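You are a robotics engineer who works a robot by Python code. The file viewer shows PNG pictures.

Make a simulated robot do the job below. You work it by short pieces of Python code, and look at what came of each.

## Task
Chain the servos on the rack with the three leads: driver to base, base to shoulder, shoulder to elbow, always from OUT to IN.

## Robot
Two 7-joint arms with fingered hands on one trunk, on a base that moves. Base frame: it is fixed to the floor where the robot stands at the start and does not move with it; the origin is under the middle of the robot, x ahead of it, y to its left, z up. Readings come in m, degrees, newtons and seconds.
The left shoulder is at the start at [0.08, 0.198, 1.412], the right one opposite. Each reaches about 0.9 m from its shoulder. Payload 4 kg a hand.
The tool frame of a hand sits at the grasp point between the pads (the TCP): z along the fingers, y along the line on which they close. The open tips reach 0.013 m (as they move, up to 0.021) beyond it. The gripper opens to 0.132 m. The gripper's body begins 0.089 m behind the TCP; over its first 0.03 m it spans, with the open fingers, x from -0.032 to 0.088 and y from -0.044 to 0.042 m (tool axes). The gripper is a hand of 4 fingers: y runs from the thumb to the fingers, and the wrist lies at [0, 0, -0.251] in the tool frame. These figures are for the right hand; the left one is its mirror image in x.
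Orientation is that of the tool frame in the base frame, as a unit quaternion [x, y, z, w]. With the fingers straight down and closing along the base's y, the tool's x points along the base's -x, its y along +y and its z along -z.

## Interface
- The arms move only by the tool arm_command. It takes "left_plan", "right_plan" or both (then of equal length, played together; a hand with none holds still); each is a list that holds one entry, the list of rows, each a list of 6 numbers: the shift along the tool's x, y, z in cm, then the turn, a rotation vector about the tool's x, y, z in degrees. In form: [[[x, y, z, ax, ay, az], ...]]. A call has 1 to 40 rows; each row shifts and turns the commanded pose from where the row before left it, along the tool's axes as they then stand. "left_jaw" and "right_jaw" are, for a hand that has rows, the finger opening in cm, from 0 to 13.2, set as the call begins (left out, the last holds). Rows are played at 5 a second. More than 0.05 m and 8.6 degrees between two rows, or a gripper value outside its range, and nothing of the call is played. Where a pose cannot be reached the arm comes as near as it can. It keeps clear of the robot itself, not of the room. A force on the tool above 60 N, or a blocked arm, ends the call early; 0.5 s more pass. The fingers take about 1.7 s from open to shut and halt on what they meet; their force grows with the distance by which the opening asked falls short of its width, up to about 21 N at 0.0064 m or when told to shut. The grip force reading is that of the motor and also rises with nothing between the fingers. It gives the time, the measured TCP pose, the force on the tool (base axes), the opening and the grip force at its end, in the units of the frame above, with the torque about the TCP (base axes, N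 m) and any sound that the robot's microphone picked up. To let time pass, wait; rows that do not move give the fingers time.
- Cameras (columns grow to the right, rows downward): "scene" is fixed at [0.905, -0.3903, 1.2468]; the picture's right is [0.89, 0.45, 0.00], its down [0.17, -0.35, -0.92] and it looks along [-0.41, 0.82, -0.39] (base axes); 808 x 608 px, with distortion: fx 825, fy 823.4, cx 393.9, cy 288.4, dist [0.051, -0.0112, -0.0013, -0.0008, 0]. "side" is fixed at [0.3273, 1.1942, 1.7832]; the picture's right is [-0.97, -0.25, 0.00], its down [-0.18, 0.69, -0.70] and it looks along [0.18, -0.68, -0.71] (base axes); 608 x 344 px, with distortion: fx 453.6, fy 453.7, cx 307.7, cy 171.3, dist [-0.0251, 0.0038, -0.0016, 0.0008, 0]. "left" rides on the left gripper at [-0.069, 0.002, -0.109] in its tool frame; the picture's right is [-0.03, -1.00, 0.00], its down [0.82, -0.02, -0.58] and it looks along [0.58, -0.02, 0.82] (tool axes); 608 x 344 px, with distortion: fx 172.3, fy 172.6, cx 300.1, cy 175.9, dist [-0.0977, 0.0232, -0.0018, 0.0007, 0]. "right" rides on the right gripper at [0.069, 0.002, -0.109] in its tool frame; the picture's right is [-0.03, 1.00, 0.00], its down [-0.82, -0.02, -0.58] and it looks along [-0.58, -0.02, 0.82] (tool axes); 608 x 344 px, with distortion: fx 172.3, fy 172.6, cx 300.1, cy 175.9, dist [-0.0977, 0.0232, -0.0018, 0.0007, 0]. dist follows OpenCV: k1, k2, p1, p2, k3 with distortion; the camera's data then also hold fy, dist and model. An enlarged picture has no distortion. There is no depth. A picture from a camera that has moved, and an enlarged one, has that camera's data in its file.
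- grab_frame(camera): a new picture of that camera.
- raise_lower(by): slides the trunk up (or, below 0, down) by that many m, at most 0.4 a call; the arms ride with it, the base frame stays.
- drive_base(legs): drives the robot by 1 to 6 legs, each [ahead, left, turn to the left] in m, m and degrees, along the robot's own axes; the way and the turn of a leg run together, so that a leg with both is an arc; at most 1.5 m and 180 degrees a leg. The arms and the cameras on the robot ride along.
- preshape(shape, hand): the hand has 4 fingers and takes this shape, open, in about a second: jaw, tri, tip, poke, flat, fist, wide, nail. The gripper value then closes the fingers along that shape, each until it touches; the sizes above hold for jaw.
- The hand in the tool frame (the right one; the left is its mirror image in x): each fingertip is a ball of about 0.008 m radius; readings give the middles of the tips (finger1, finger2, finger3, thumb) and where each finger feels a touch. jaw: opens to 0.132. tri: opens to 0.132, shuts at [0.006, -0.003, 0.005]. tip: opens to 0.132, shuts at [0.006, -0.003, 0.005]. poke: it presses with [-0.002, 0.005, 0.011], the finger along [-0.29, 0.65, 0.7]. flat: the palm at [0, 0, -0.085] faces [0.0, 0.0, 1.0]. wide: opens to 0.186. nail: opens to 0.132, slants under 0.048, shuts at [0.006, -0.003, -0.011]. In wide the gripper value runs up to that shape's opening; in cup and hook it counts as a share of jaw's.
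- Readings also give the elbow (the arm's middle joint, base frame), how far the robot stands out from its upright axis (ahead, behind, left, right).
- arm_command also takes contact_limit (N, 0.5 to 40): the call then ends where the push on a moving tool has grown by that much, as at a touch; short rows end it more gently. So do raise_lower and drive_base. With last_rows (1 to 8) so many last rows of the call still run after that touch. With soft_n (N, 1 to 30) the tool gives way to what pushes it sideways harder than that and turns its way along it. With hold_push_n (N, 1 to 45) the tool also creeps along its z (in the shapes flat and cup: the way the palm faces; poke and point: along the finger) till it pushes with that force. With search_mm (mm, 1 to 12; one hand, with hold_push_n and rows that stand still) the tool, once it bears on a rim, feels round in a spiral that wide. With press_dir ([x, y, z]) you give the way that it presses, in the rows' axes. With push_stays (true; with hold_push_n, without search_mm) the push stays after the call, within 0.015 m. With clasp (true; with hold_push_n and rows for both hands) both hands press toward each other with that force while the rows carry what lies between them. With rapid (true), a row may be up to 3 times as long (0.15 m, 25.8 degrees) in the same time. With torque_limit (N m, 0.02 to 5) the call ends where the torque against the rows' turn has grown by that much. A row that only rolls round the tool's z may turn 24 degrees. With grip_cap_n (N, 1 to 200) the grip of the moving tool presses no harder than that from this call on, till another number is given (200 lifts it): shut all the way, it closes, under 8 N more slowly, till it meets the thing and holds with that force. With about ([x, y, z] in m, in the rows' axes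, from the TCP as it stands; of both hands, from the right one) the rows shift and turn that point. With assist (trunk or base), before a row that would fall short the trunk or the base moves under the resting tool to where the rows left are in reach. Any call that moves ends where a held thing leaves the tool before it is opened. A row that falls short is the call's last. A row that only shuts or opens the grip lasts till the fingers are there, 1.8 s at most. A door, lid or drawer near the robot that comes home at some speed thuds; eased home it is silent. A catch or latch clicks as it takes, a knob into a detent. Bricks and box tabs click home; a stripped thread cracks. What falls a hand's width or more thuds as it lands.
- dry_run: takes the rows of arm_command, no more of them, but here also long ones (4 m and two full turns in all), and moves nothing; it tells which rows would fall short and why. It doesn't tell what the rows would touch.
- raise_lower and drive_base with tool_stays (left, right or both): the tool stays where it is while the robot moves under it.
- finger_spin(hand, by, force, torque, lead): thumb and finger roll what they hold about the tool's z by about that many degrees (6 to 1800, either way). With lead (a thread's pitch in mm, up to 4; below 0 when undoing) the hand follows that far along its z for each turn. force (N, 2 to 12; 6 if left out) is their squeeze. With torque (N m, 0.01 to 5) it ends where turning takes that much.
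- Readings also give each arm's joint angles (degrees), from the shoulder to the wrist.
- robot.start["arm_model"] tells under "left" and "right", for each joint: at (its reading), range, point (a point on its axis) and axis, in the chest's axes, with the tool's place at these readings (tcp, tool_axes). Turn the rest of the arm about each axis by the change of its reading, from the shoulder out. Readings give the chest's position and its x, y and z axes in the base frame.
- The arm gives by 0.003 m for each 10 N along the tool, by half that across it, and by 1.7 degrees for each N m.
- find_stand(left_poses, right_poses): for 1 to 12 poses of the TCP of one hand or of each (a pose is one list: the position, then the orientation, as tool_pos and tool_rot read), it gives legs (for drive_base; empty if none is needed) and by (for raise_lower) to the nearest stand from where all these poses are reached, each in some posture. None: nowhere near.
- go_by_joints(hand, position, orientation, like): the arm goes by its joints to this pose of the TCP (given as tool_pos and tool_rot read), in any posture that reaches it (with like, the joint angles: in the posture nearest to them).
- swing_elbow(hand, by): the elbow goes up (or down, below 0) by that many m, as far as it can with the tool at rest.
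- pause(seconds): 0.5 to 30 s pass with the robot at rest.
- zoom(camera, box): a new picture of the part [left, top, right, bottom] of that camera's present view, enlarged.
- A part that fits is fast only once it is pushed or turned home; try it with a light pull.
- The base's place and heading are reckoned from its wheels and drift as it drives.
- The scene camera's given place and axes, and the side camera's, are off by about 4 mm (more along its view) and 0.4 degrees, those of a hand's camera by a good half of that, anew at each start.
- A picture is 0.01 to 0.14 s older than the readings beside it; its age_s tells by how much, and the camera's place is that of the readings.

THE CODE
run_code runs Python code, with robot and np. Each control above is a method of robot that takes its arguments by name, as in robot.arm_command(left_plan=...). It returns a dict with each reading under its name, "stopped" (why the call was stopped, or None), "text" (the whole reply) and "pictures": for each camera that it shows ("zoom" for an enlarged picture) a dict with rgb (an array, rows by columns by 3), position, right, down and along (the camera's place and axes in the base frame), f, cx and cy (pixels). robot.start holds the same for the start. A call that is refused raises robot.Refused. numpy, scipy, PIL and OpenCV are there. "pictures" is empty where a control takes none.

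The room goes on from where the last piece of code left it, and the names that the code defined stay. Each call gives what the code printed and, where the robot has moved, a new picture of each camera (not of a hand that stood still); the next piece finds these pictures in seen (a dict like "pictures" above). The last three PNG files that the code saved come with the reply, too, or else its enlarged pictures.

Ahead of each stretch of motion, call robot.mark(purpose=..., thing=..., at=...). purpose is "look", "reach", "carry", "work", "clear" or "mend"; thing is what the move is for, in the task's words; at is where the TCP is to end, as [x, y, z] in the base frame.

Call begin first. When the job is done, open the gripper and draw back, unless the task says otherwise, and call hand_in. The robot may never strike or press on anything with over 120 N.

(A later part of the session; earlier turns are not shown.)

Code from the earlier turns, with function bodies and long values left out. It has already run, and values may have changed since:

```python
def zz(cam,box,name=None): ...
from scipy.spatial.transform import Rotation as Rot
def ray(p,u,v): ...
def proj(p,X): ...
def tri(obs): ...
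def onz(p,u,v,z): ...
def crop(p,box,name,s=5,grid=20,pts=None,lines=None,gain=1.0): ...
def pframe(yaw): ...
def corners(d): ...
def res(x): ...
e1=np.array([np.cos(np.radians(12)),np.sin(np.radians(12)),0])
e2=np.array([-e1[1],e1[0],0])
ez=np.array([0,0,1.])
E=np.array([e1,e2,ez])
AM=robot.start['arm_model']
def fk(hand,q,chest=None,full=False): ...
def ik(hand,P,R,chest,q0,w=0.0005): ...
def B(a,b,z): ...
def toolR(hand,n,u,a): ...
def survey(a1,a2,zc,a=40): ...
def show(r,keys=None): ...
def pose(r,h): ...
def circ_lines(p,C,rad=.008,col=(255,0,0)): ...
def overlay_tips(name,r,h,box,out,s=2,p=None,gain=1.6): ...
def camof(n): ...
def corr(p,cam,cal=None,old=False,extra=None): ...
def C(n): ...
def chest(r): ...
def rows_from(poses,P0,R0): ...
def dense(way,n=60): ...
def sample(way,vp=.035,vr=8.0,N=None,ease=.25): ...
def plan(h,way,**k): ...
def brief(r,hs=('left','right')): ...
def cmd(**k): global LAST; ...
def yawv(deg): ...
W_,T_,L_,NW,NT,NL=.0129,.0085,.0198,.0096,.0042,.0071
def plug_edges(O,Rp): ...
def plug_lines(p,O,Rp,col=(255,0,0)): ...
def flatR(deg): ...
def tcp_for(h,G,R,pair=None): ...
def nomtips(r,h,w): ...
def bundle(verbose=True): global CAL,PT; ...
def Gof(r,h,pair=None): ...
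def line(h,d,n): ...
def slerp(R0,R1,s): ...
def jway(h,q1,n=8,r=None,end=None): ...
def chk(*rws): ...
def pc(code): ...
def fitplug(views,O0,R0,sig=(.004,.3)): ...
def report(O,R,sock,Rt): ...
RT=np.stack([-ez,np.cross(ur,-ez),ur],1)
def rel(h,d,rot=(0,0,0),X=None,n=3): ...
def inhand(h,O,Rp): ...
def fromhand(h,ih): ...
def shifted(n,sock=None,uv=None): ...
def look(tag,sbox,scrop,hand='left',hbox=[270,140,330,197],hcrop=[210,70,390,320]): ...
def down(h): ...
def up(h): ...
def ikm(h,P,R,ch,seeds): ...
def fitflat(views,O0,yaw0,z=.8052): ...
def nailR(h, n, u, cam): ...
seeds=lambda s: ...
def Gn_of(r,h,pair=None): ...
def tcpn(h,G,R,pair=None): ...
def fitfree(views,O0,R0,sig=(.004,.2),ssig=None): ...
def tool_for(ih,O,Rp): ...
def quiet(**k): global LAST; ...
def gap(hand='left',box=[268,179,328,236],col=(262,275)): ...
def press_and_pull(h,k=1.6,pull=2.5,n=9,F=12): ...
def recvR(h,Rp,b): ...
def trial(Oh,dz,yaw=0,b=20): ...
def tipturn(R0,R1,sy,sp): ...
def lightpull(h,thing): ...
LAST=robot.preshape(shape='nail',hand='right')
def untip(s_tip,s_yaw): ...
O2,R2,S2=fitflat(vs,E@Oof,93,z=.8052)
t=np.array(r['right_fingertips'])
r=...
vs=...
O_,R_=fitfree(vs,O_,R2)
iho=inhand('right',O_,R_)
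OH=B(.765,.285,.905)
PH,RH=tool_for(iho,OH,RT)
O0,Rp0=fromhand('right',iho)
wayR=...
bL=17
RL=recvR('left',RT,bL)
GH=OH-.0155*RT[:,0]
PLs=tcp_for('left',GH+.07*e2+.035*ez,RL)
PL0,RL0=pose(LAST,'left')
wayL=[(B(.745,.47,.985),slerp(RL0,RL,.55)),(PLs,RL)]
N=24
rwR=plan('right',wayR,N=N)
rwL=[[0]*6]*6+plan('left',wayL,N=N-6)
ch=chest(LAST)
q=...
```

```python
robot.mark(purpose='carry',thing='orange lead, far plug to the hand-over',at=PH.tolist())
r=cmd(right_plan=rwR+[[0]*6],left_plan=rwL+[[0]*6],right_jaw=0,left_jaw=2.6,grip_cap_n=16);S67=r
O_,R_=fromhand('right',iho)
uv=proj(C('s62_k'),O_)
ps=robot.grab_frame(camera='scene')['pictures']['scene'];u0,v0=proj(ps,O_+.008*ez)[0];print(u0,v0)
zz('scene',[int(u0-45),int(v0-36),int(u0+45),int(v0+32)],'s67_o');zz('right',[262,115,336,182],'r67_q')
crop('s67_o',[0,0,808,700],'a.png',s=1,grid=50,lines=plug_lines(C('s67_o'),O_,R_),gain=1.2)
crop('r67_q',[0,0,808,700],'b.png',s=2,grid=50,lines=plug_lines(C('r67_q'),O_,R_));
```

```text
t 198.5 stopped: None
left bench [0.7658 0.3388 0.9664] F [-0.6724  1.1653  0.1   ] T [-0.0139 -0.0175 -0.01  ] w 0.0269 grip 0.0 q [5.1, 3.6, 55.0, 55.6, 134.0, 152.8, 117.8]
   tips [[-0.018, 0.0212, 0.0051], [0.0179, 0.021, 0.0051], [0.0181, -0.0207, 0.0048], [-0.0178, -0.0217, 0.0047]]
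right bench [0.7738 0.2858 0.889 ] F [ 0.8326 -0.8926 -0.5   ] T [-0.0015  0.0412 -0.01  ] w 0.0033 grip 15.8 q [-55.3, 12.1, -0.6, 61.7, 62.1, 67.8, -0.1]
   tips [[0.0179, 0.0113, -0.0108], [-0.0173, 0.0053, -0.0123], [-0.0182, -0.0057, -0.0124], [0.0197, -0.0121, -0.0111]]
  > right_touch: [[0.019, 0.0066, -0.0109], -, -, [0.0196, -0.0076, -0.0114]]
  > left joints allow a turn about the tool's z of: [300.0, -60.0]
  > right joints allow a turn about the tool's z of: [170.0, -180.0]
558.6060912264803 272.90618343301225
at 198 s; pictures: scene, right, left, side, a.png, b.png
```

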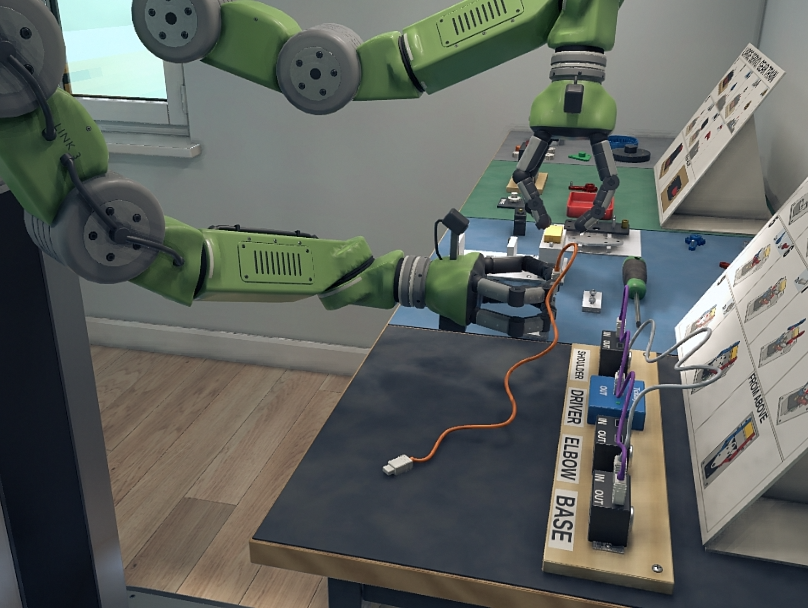

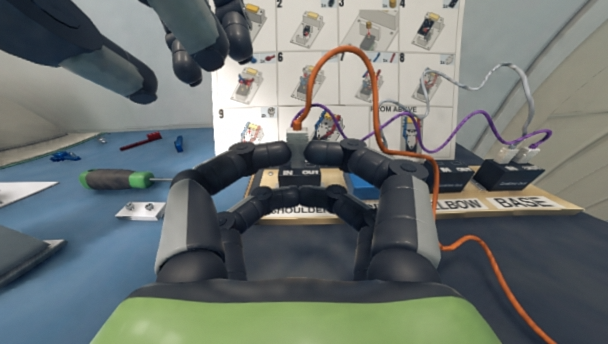

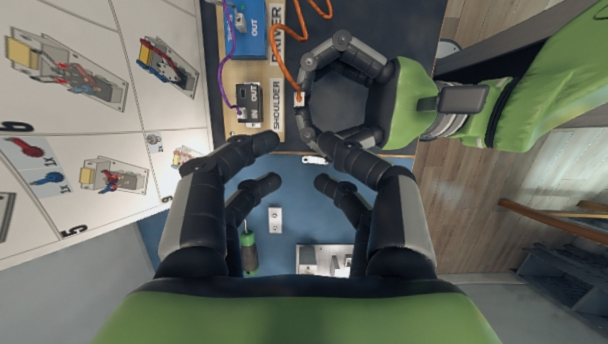

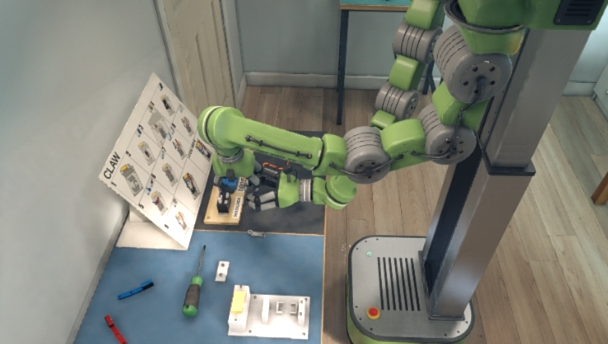

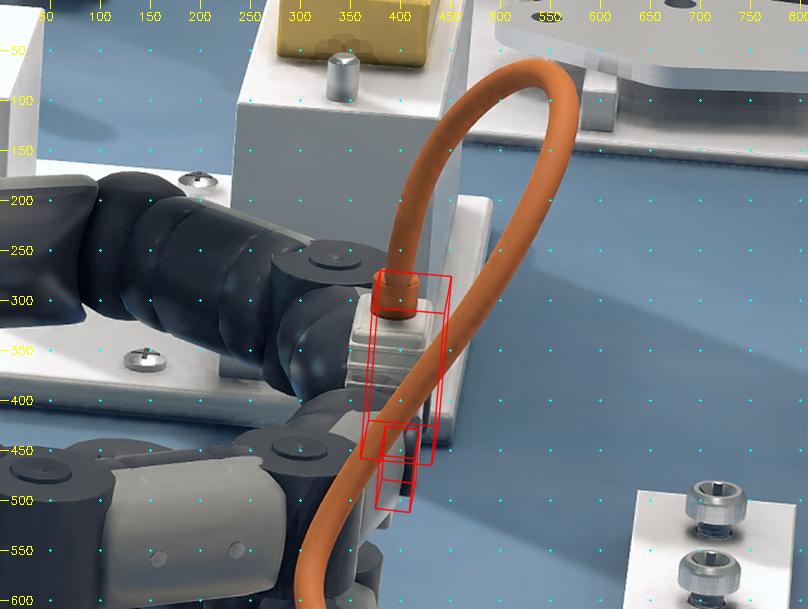

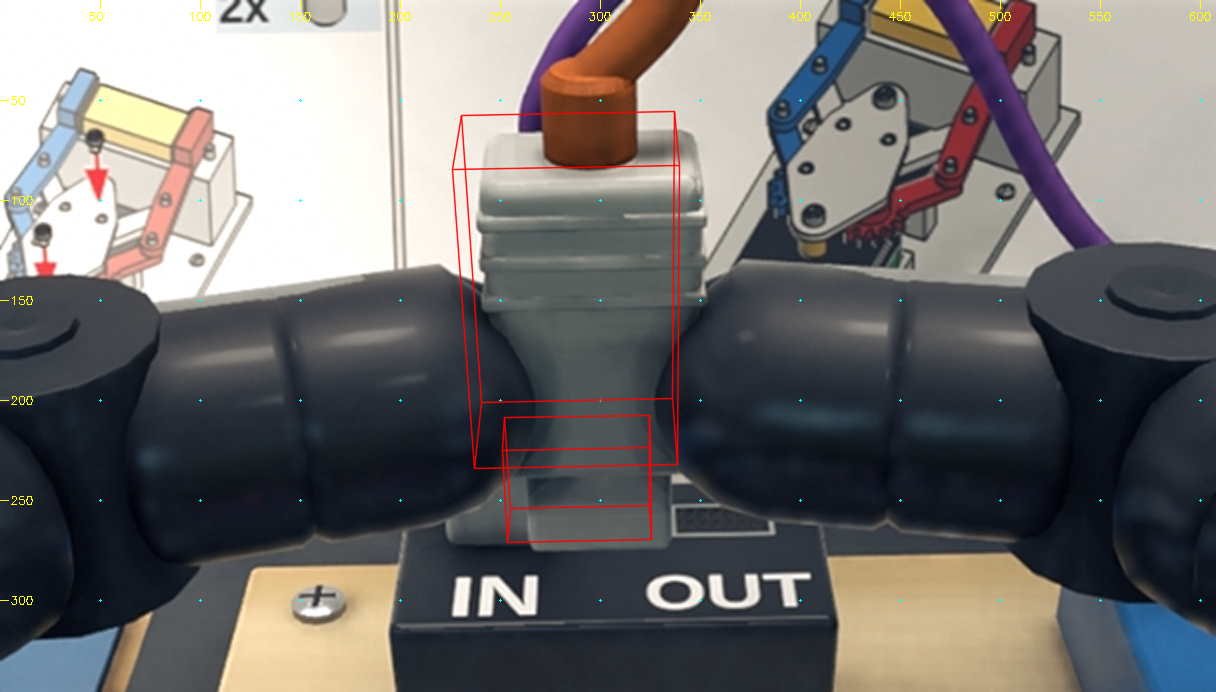

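```python
zz('left',[272,78,328,118],'l67_q');zz('scene',[535,256,583,302],'s67_p')
crop('l67_q',[0,0,808,700],'a.png',s=2,grid=50,lines=plug_lines(C('l67_q'),O_,R_),gain=1.1)
crop('s67_p',[0,0,808,700],'b.png',s=1,grid=50,gain=1.2);
```

```text
at 198 s; pictures: a.png, b.png
```

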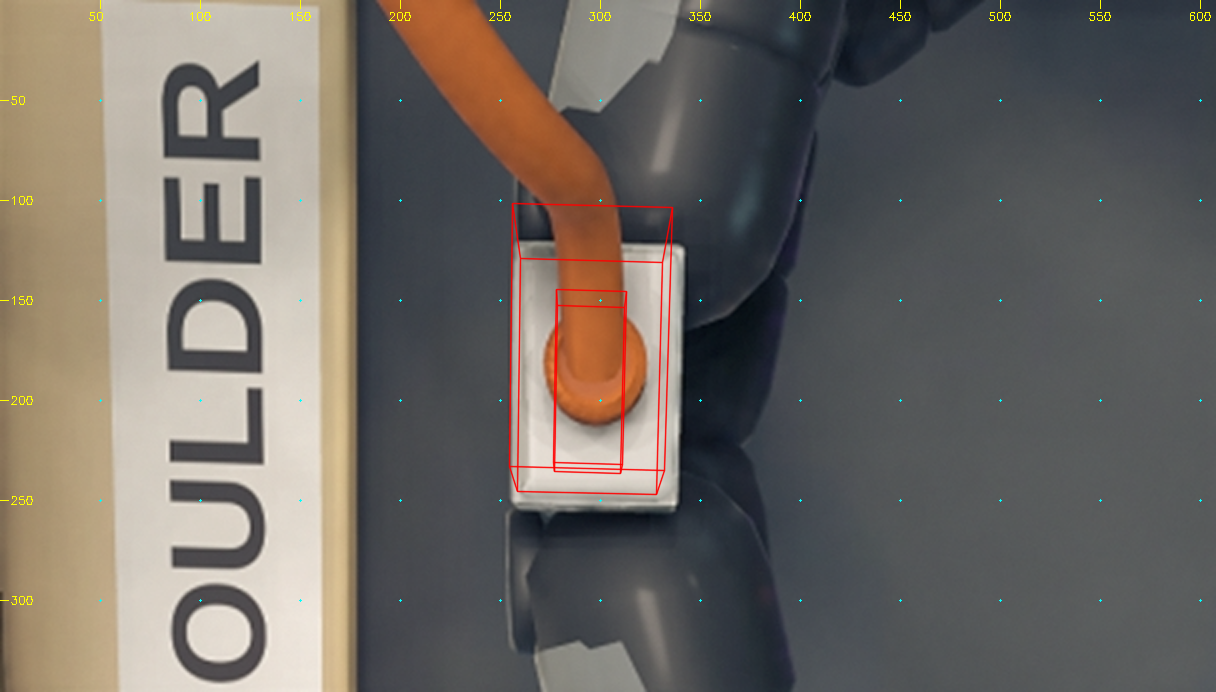

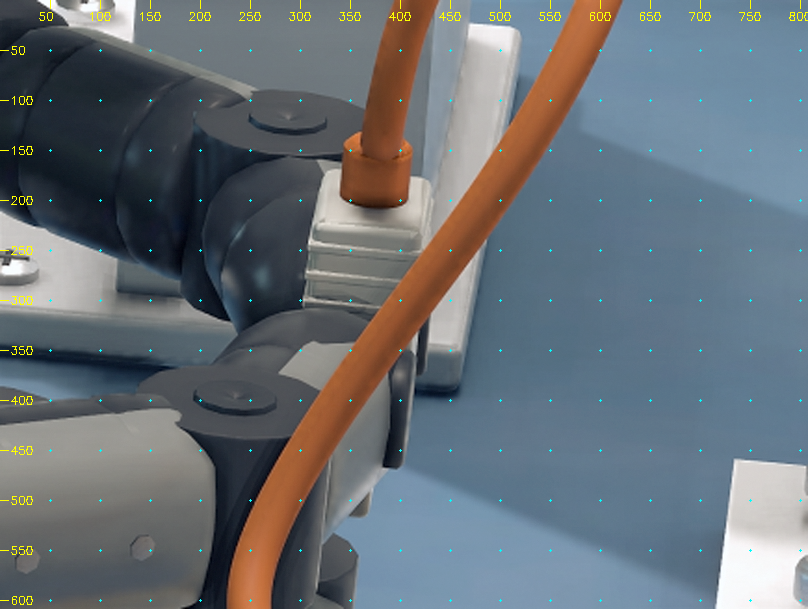

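```python
vs=[(C('s67_p'),[('r++',312,222),('r+-',426,233),('r-+',322,168),('r--',432,179),('t+-',369,517)]),
    (C('l67_q'),[('r++',342,122),('r+-',258,120),('r-+',339,256),('r--',255,254)]),
    (C('r67_q'),[('f++',343,236),('f-+',253,238),('t++',335,273),('t-+',264,275),('r++',352,87),('r-+',240,89),('r+-',348,64),('r--',243,66)])]
Oh,Rh=fitfree(vs,O_,R_,ssig=.002)
print(E@Rh, E@np.degrees(Rot.from_matrix(RT@Rh.T).as_rotvec()))
crop('s67_p',[0,0,808,700],'b.png',s=1,grid=50,gain=1.2,lines=plug_lines(C('s67_p'),Oh,Rh));
print('G',E@(Oh-.0155*Rh[:,0]),'left G now',E@Gof(LAST,'left'),'right tips',E@Gn_of(LAST,'right',.018))
# where the scene camera sees the left tips against their reading
zz('scene',[520,185,620,260],'s67_l');P,R=pose(LAST,'left')
crop('s67_l',[0,0,808,700],'a.png',s=1,grid=50,gain=1.3,pts=[proj(C('s67_l'),P+R@np.array(t))[0] for t in LAST['left_fingertips']]);
```

```text
rms 2.14 O [0.7647 0.2879 0.9019] shifts mm [[0.0, 0.0, 0.0], [1.6, 1.5, 7.6], [3.8, -2.3, 1.8]]
[[-0.0114  0.009  -0.9999]
 [ 0.0068 -0.9999 -0.0091]
 [-0.9999 -0.0069  0.0113]] [-0.3966 -0.6485 -0.7723]
G [0.7649 0.2878 0.9174] left G now [0.7658 0.3546 0.9565] right tips [0.7628 0.2861 0.9073]
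at 198 s; pictures: b.png, a.png
```

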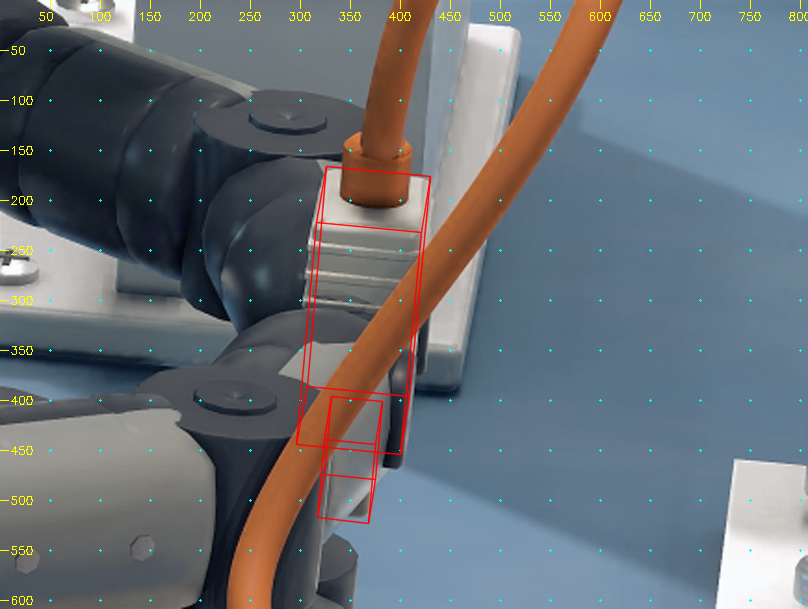

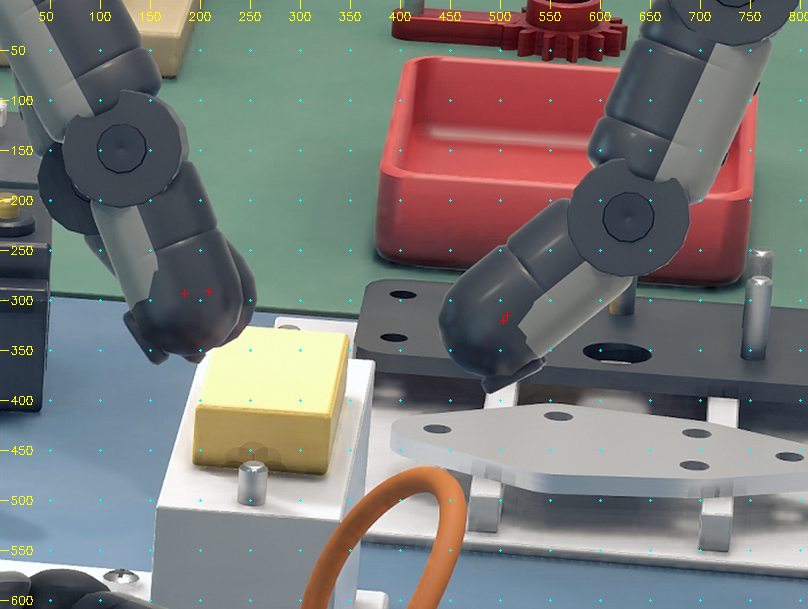

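```python
GH=B(.7649,.2868,.9180)
RL=recvR('left',Rh,bL)
wayL=[(tcp_for('left',GH+d,RL),RL) for d in(.046*e2+.016*ez,.02*e2+.008*ez,.0*e2)]
rw=plan('left',wayL,N=10);chk(rw)
robot.mark(purpose='reach',thing='orange lead, far plug (hand-over)',at=wayL[-1][0].tolist())
r=cmd(left_plan=rw+[[0]*6],contact_limit=5);S68=r;brief(r,['right'])
zz('left',[262,168,338,226],'l68_q');zz('scene',[525,240,595,302],'s68_p');zz('right',[252,95,346,182],'r68_q')
print(E@Gof(r,'left'))
```

```text
10 rows; max 0.98 0.3
t 202.2 stopped: None
left bench [0.764  0.2704 0.9266] F [ 0.1333 -0.335  -0.3   ] T [0.   0.   0.03] w 0.0269 grip 0.0 q [-2.9, 5.8, 42.7, 63.2, 142.5, 142.5, 134.1]
   tips [[-0.018, 0.0212, 0.0051], [0.0179, 0.021, 0.0051], [0.0181, -0.0207, 0.0048], [-0.0178, -0.0217, 0.0047]]
  > right_touch: [[0.0188, 0.0067, -0.0112], -, -, [0.0191, -0.0071, -0.0105]]
  > left joints allow a turn about the tool's z of: [320.0, -40.0]
t 202.2 stopped: None
right bench [0.7728 0.2856 0.8897] F [ 0.2164  0.0562 -0.3   ] T [-0.0098  0.0021  0.01  ] w 0.0033 grip 16.4 q [-55.4, 12.0, -0.5, 61.8, 62.3, 67.8, -0.2]
   tips [[0.0179, 0.0113, -0.0108], [-0.0173, 0.0053, -0.0123], [-0.0182, -0.0057, -0.0124], [0.0197, -0.0121, -0.0111]]
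  > right_touch: [[0.0188, 0.0067, -0.0112], -, -, [0.0191, -0.0071, -0.0105]]
  > left joints allow a turn about the tool's z of: [320.0, -40.0]
[0.7637 0.2861 0.9165]
at 202 s; pictures: scene, left, side, 426_zoom.png, 427_zoom.png, 428_zoom.png
```

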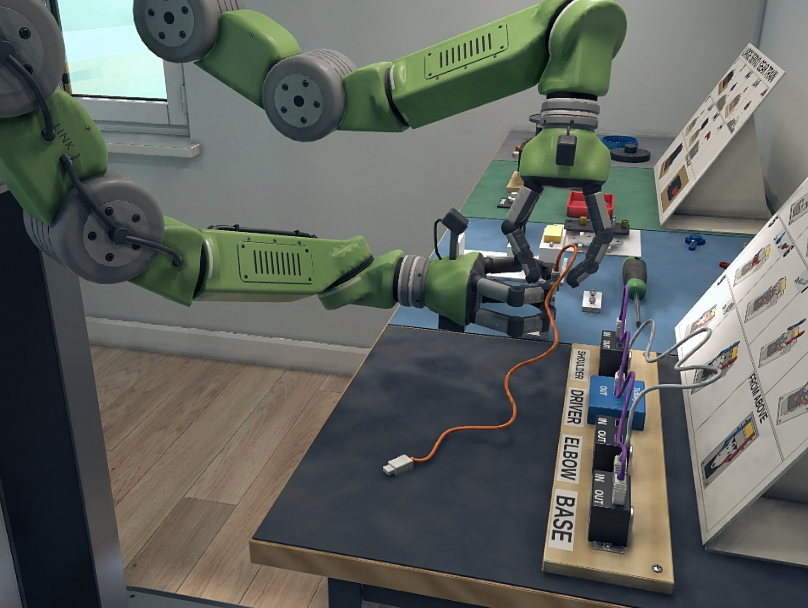

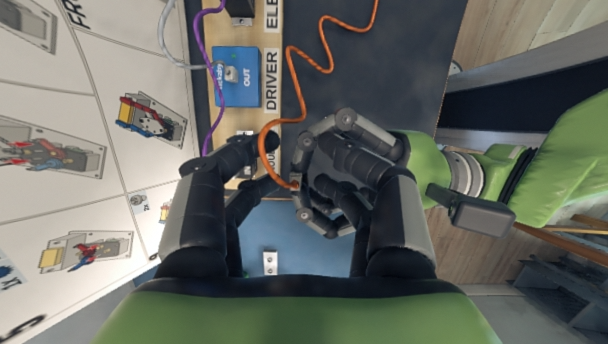

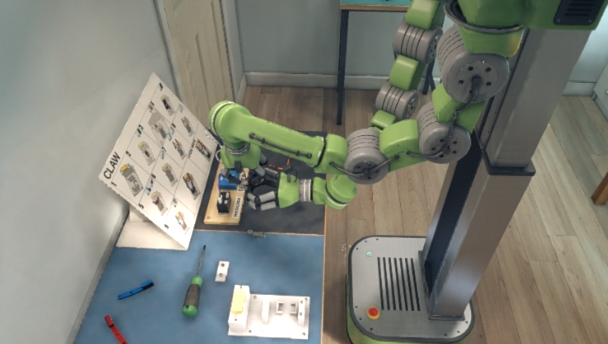

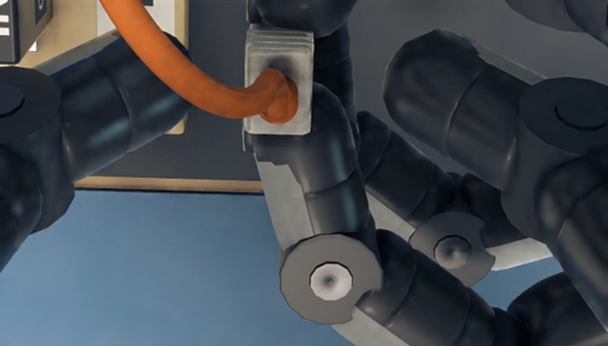

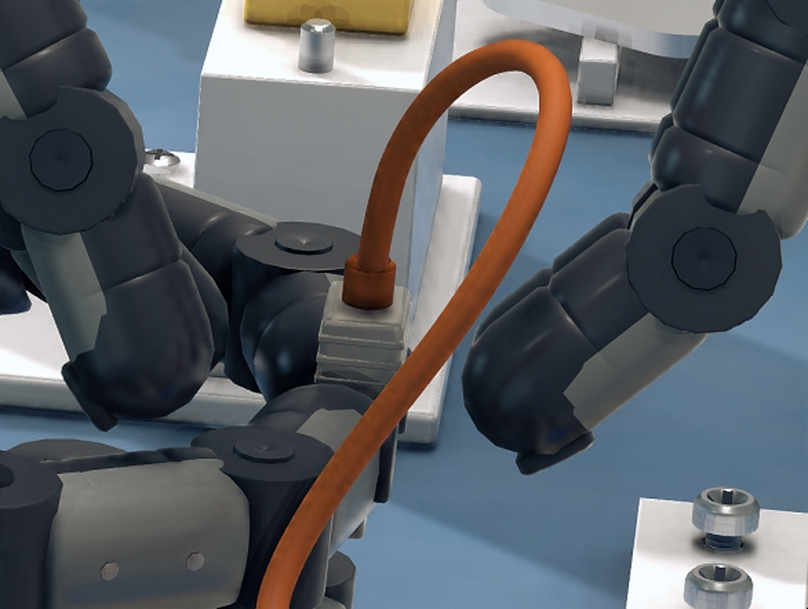

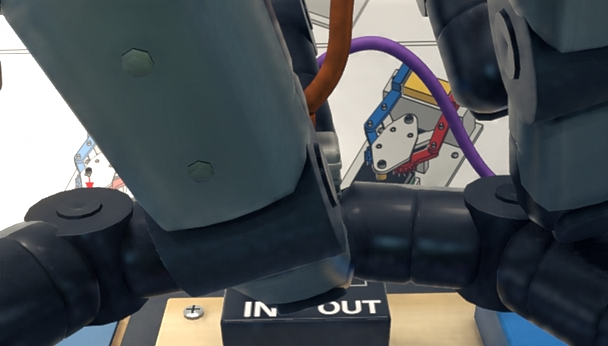

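```python
robot.mark(purpose='reach',thing='orange lead, far plug (hand-over)',at=(pose(LAST,'left')[0]+B(.0013,0,.0015)).tolist())
r=cmd(left_plan=line('left',B(.0013,.0003,.0015),1)+[[0]*6]*8,left_jaw=0,grip_cap_n=12);S69=r;brief(r,['right'])
zz('left',[262,160,338,218],'l69_q');zz('scene',[525,240,595,302],'s69_p')
```

```text
t 204.2 stopped: None
left bench [0.7656 0.272  0.9282] F [-0.1663 -0.7825 -0.5   ] T [-0.0329  0.0377  0.02  ] w 0.0 grip 11.8 q [-2.9, 6.1, 42.7, 62.9, 142.5, 142.6, 134.0]
   tips [[-0.0181, 0.0064, 0.0037], [0.0185, 0.0104, 0.0051], [0.0182, -0.0096, 0.0044], [-0.0182, -0.0034, 0.0038]]
  > left_mean force: [-0.09, -0.12, 0.12]
  > left_touch: [-, [0.0169, 0.0052, 0.0044], [0.0181, -0.004, 0.0056], -]
  > right_mean force: [0.17, -0.02, 0.08]
  > right_touch: [[0.0189, 0.0057, -0.0108], -, -, [0.0187, -0.0078, -0.0111]]
  > left joints allow a turn about the tool's z of: [320.0, -40.0]
t 204.2 stopped: None
right bench [0.7729 0.2857 0.89  ] F [0.9342 1.0282 0.9   ] T [ 0.0216  0.0056 -0.01  ] w 0.0033 grip 15.5 q [-55.4, 12.0, -0.5, 61.8, 62.3, 67.8, -0.2]
   tips [[0.0179, 0.0113, -0.0108], [-0.0173, 0.0053, -0.0123], [-0.0182, -0.0057, -0.0124], [0.0197, -0.0121, -0.0111]]
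  > left_mean force: [-0.09, -0.12, 0.12]
  > left_touch: [-, [0.0169, 0.0052, 0.0044], [0.0181, -0.004, 0.0056], -]
  > right_mean force: [0.17, -0.02, 0.08]
  > right_touch: [[0.0189, 0.0057, -0.0108], -, -, [0.0187, -0.0078, -0.0111]]
  > left joints allow a turn about the tool's z of: [320.0, -40.0]
at 204 s; pictures: scene, left, side, 431_zoom.png, 432_zoom.png
```

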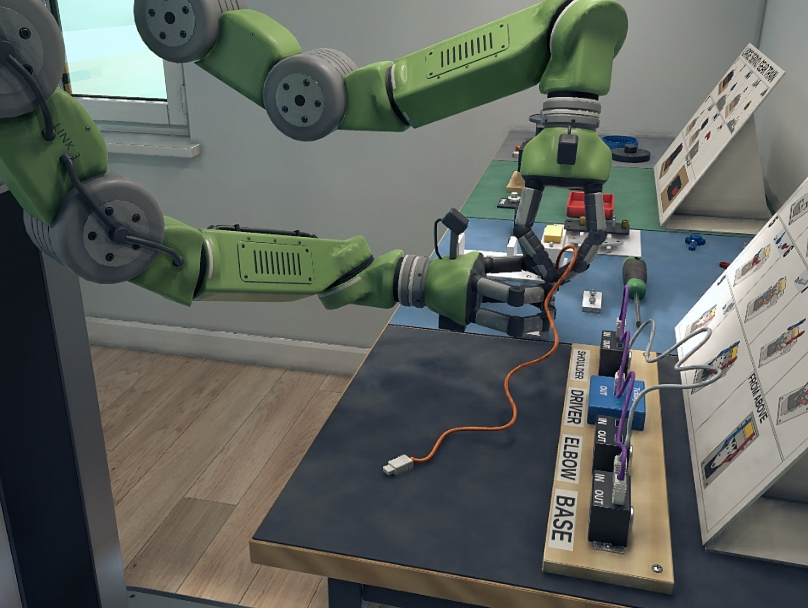

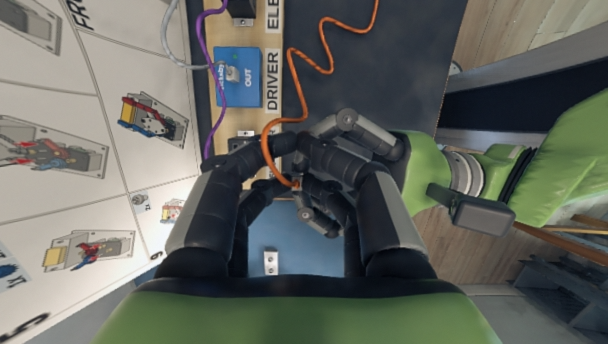

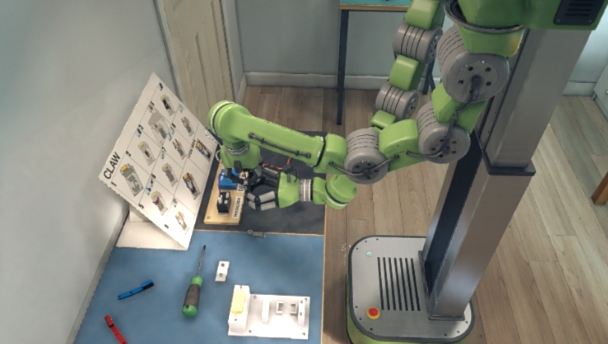

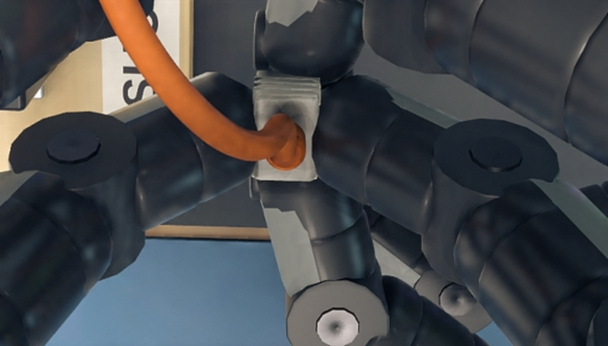

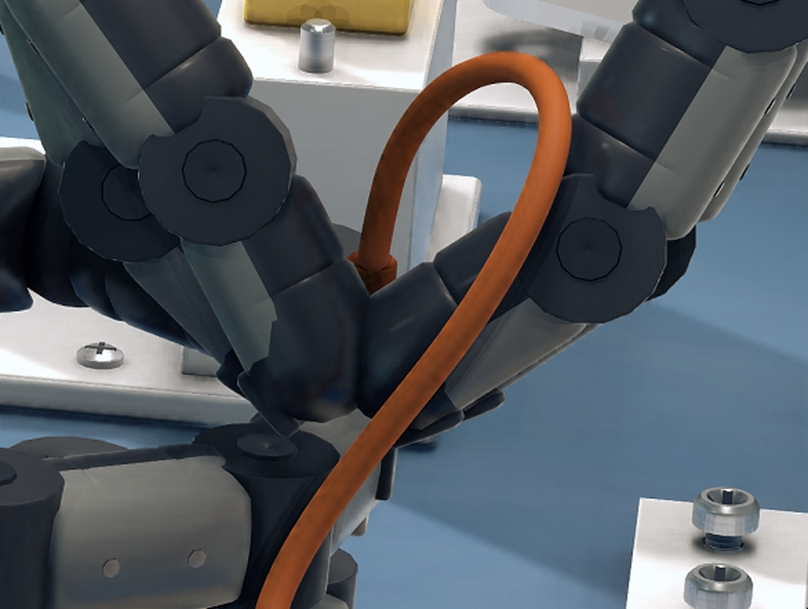

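```python
robot.mark(purpose='clear',thing='orange lead, far plug (hand-over)',at=(pose(LAST,'right')[0]+B(-.045,-.008,-.004)).tolist())
r=cmd(right_plan=[[0]*6]*3,left_plan=[[0]*6]*3,right_jaw=3.0,left_jaw=0,grip_cap_n=21)
P,R=pose(LAST,'right')
r=cmd(right_plan=plan('right',[(P+B(-.022,0,-.003),R),(P+B(-.045,-.008,-.004),R)],N=5),right_jaw=4.2);S70=r;brief(r,['left'])
zz('left',[262,160,338,218],'l70_q');zz('scene',[525,250,595,312],'s70_p');zz('right',[252,105,336,175],'r70_q')
```

```text
t 206.2 stopped: None
left bench [0.7657 0.272  0.9285] F [-0.2249  0.8657 -0.1   ] T [ 0.0293 -0.0062  0.    ] w 0.0 grip 21.3 q [-2.9, 6.1, 42.7, 62.9, 142.4, 142.6, 134.0]
   tips [[-0.0181, 0.0064, 0.0037], [0.0185, 0.0104, 0.0051], [0.0182, -0.0096, 0.0044], [-0.0174, -0.0032, 0.0037]]
right bench [0.7728 0.2856 0.8898] F [ 0.5661 -0.2226  0.5   ] T [-0.0035  0.0314 -0.01  ] w 0.0294 grip 0.1 q [-55.4, 12.0, -0.5, 61.8, 62.3, 67.8, -0.2]
   tips [[0.0183, 0.0226, -0.0119], [-0.0185, 0.0231, -0.0107], [-0.0172, -0.0234, -0.0108], [0.0193, -0.0232, -0.0104]]
  > left_mean force: [-0.06, -0.35, -0.39]
  > left_touch: [-, [0.0187, 0.0049, 0.0051], [0.0181, -0.0041, 0.0055], -]
  > right_mean force: [0.05, 0.02, 0.09]
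  > left joints allow a turn about the tool's z of: [320.0, -40.0]
  > right joints allow a turn about the tool's z of: [170.0, -170.0]
t 207.7 stopped: None
right bench [0.7283 0.2761 0.8855] F [ 0.5869 -0.1247 -1.1   ] T [ 0.0175 -0.0139 -0.01  ] w 0.04 grip 0.1 q [-60.7, 4.9, 1.1, 69.8, 63.6, 73.6, -5.8]
   tips [[0.0179, 0.0291, -0.0109], [-0.0178, 0.029, -0.0106], [-0.0185, -0.029, -0.0108], [0.0186, -0.0289, -0.0105]]
  > left_touch: [-, [0.018, 0.0053, 0.0048], [0.0179, -0.0032, 0.0053], -]
  > right joints allow a turn about the tool's z of: [170.0, -170.0]
t 207.7 stopped: None
left bench [0.7658 0.2719 0.9285] F [ 0.154  -0.2372 -1.2   ] T [-0.0273  0.016   0.    ] w 0.0 grip 21.1 q [-2.9, 6.0, 44.1, 62.5, 141.2, 144.4, 132.9]
   tips [[-0.0181, 0.0064, 0.0037], [0.0185, 0.0104, 0.0051], [0.0182, -0.0096, 0.0044], [-0.0174, -0.0032, 0.0037]]
  > left_touch: [-, [0.018, 0.0053, 0.0048], [0.0179, -0.0032, 0.0053], -]
  > right joints allow a turn about the tool's z of: [170.0, -170.0]
at 208 s; pictures: scene, right, side, 436_zoom.png, 437_zoom.png, 438_zoom.png
```

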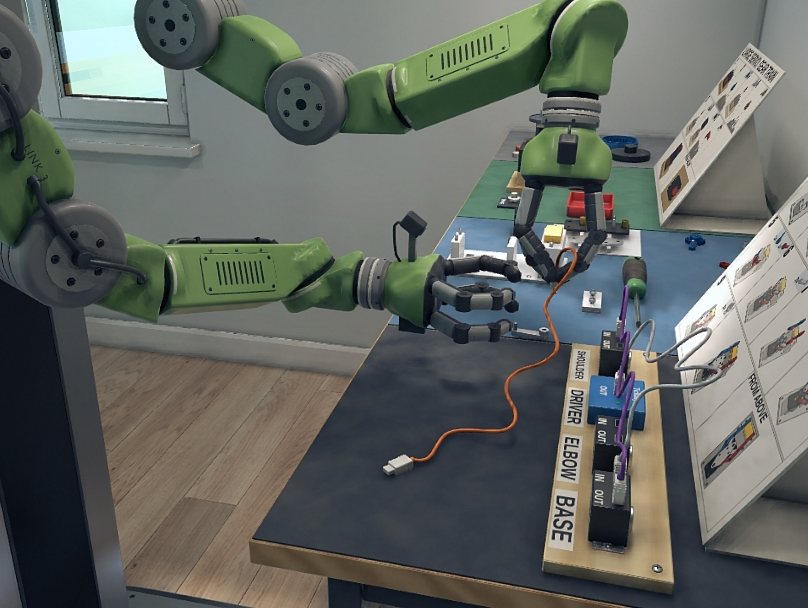

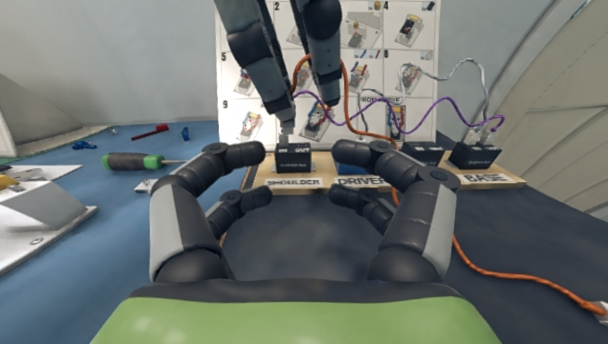

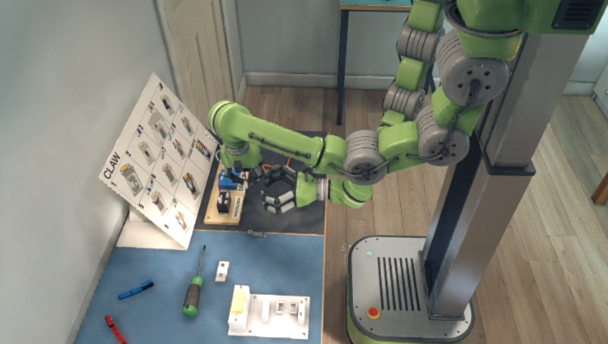

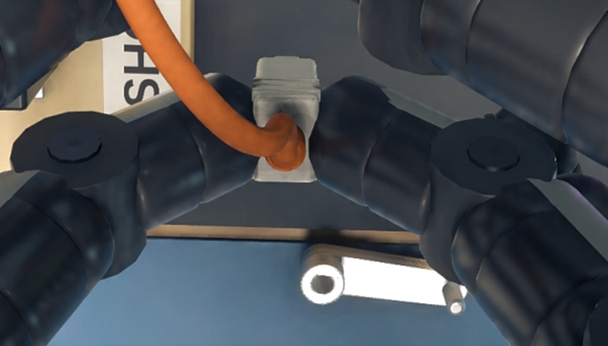

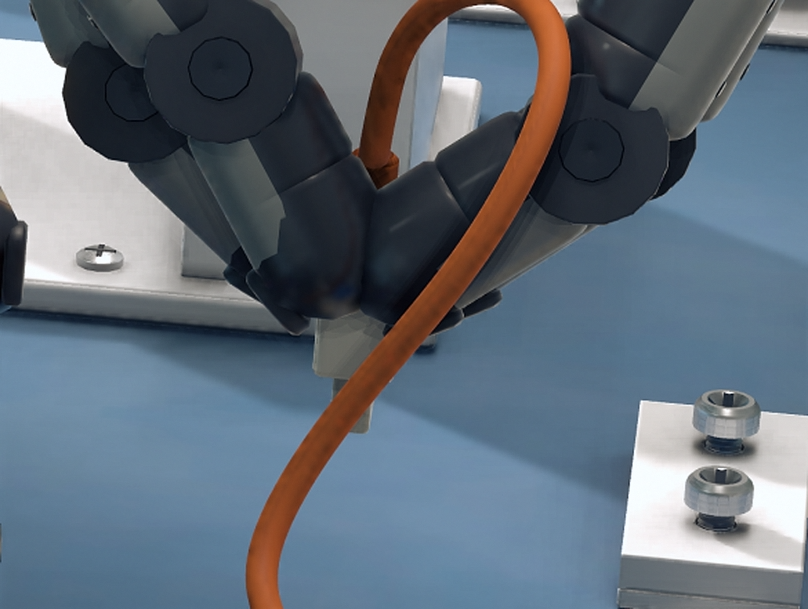

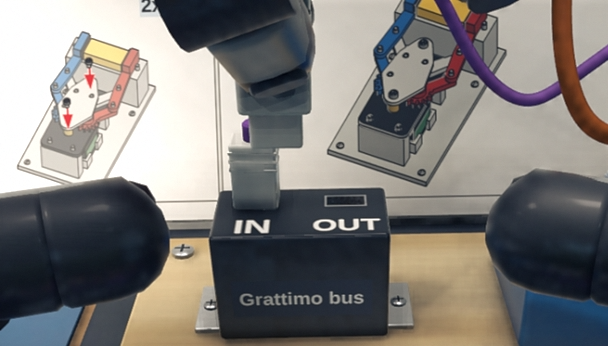

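```python
Oh2=B(.7649,.2872,.9019)
ihl=inhand('left',Oh2,Rh)
Oe=PT['sh_out']+(NL+.009)*ez
wayL=[tool_for(ihl,O,RT) for O in(B(.785,.276,.879),B(.812,.2724,.868),Oe)]
rw=plan('left',wayL,N=12);chk(rw)
Pe,Re=wayL[-1]
print(robot.dry_run(left_plan=[rw+[list(np.r_[Re.T@(-2.6*ez),0,0,0])]])['text'])
robot.mark(purpose='carry',thing='orange lead, far plug to SHOULDER OUT',at=Pe.tolist())
r=cmd(left_plan=rw+[[0]*6],contact_limit=5);S71=r
O_,R_=fromhand('left',ihl);report(O_,R_,'sh_out',RT)
zz('scene',[585,300,660,356],'s71_p');zz('right',[270,112,336,162],'r71_q');zz('left',[262,150,338,208],'l71_q')
crop('s71_p',[0,0,808,700],'a.png',s=1,grid=50,gain=1.3,lines=plug_lines(C('s71_p'),O_,R_))
crop('r71_q',[0,0,808,700],'b.png',s=2,grid=50,gain=1.2,lines=plug_lines(C('r71_q'),O_,R_))
crop('l71_q',[0,0,808,700],'c.png',s=2,grid=50,gain=1.2);
```

```text
12 rows; max 0.88 0.3
every row is in reach
left fingertips at the last pose, as now bent (base frame): [[0.778, 0.409, 0.866], [0.774, 0.443, 0.854], [0.756, 0.439, 0.854], [0.769, 0.407, 0.866]]
t 211.8 stopped: None
left bench [0.8379 0.2559 0.8913] F [-0.7471 -0.1479 -0.7   ] T [ 0.0273 -0.016   0.    ] w 0.0 grip 20.9 q [-4.1, 27.3, 24.7, 49.2, 154.8, 123.4, 143.6]
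   tips [[-0.0181, 0.0064, 0.0037], [0.0185, 0.0104, 0.0051], [0.0182, -0.0096, 0.0044], [-0.0174, -0.0032, 0.0037]]
  > left_touch: [-, [0.0184, 0.0046, 0.0041], [0.0182, -0.0033, 0.0055], -]
  > left joints allow a turn about the tool's z of: [320.0, -30.0]
tip - socket (mm, bench) [-1.4468 -1.3957  9.8455]  rot to target (deg, bench) [-0.1106 -0.088   0.3731]
at 212 s; pictures: scene, left, side, a.png, b.png, c.png
```

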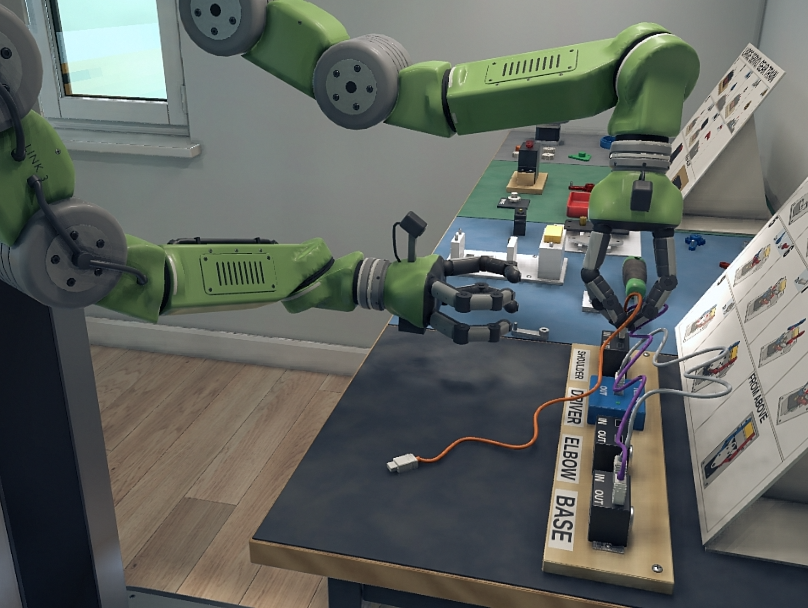

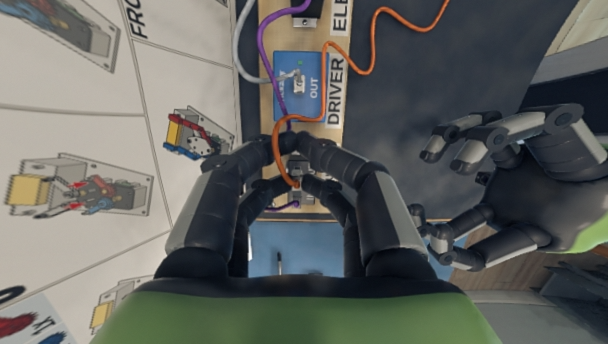

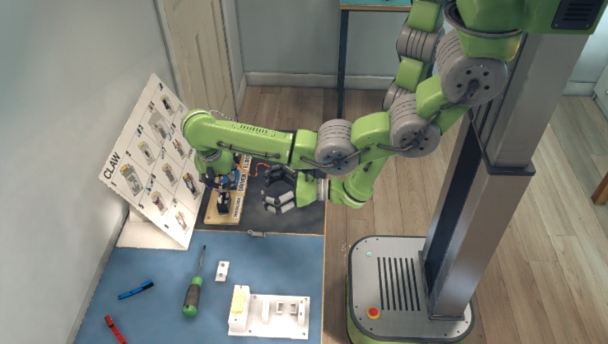

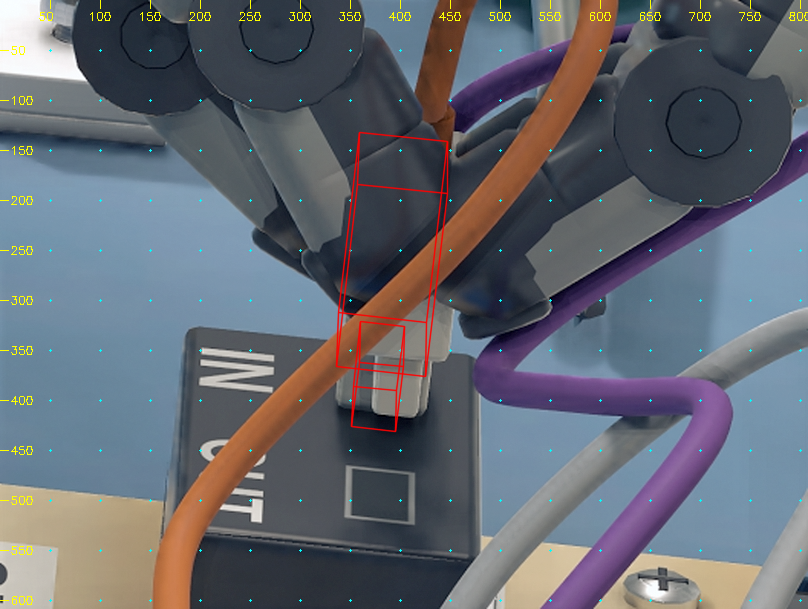

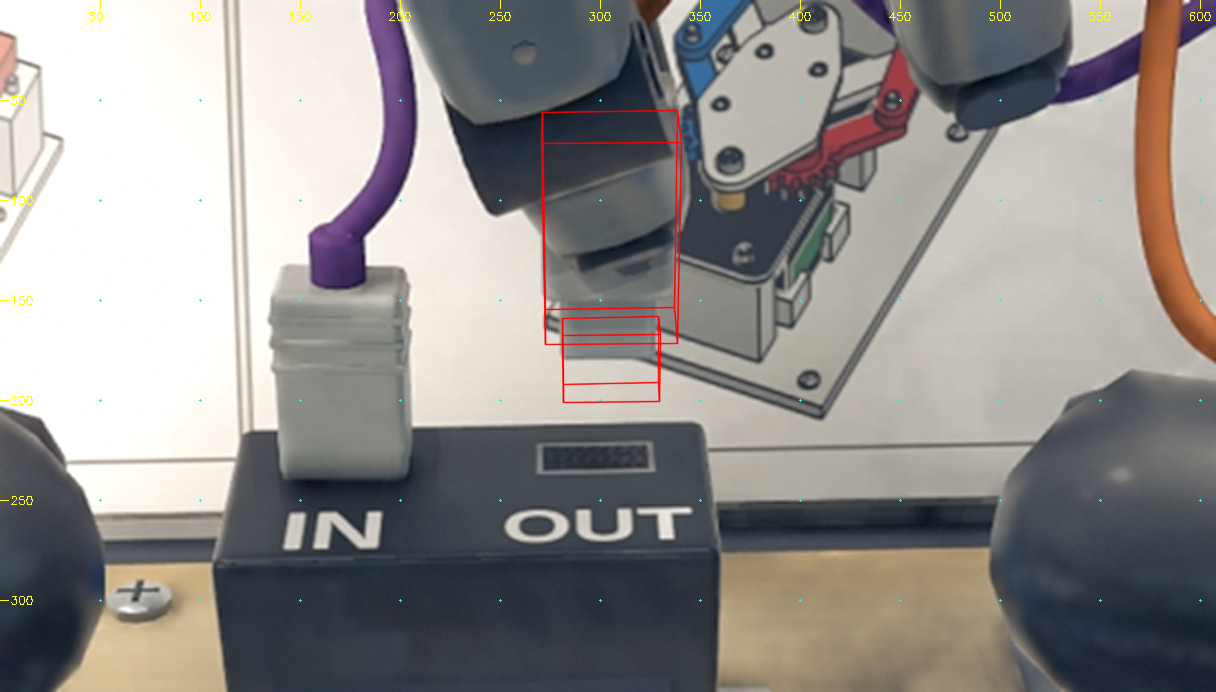

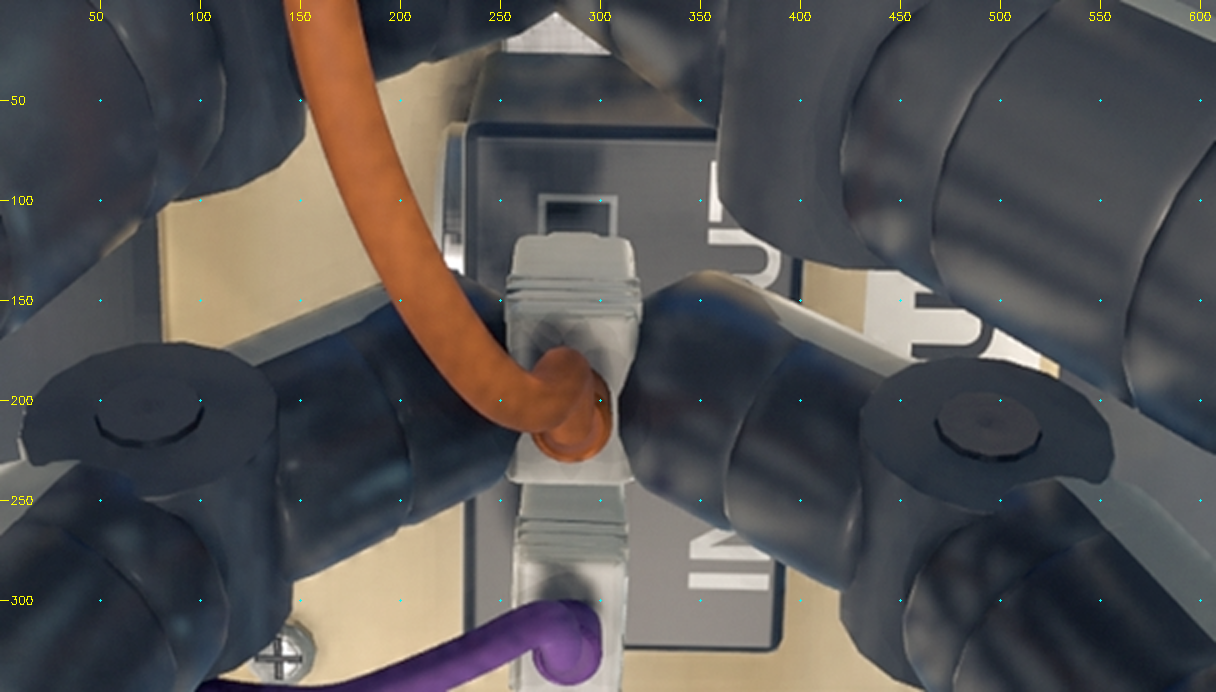

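```python
ps_=shifted('s71_p','sh_out',(380,494));pr_=shifted('r71_q','sh_out',(298,228.5))
vs=[(ps_,[('t++',372,414),('t+-',417,419),('b++',376,357),('f+-',447,363)]),(pr_,[('t++',329,178),('t-+',281,179),('f++',338,150),('f-+',272,151)])]
O1,R1=fitplug(vs,O_,R_,sig=(.004,.03));report(O1,R1,'sh_out',RT)
```

```text
s71_p camera shift mm [-0.1  0.1  0.1]
r71_q camera shift mm [-0.8 -0.  -1.5]
res [ 1.   1.6 -0.1 -0.1  2.3 -5.2 -1.9  1.2 -0.3  2.3 -0.2  0.8  1.4  1.8  1.2  0.1]
tip - socket (mm, bench) [ 0.2462 -1.3732 11.6392]  rot to target (deg, bench) [-2.0507  1.6276 -0.7435]
at 212 s; pictures: none, as the robot has not moved
```

```python
robot.mark(purpose='carry',thing='orange lead, far plug to SHOULDER OUT',at=(pose(LAST,'left')[0]-.009*ez).tolist())
X=O1+R1[:,0]*NL;ihl=inhand('left',O1,R1)
r=cmd(left_plan=rel('left',B(-.0002,.0013,-.009),-e1*.8+e2*.6-ez*.2,X=X,n=4)+[[0]*6]);S72=r
O_,R_=fromhand('left',ihl);report(O_,R_,'sh_out',RT)
zz('scene',[600,322,640,356],'s72_p');zz('right',[280,126,324,154],'r72_q');zz('left',[276,158,324,198],'l72_q')
crop('s72_p',[0,0,808,700],'a.png',s=1,grid=50,gain=1.3)
crop('r72_q',[0,0,808,700],'b.png',s=2,grid=50,gain=1.2)
crop('l72_q',[0,0,808,700],'c.png',s=2,grid=50,gain=1.2);
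```

```text
t 213.2 stopped: None
left bench [0.8394 0.2583 0.8803] F [-0.3265 -1.0552  0.1   ] T [ 0.0098 -0.0021  0.03  ] w 0.0 grip 21.4 q [-3.5, 28.1, 23.0, 48.2, 156.5, 121.6, 143.9]
   tips [[-0.0181, 0.0064, 0.0037], [0.0185, 0.0104, 0.0051], [0.0182, -0.0096, 0.0044], [-0.0174, -0.0032, 0.0037]]
  > left_touch: [-, [0.0182, 0.0054, 0.0056], [0.0189, -0.0034, 0.0044], -]
  > left joints allow a turn about the tool's z of: [320.0, -30.0]
tip - socket (mm, bench) [1.4193 0.787  0.4911]  rot to target (deg, bench) [-1.5286  1.152  -0.7595]
at 213 s; pictures: scene, left, side, a.png, b.png, c.png
```

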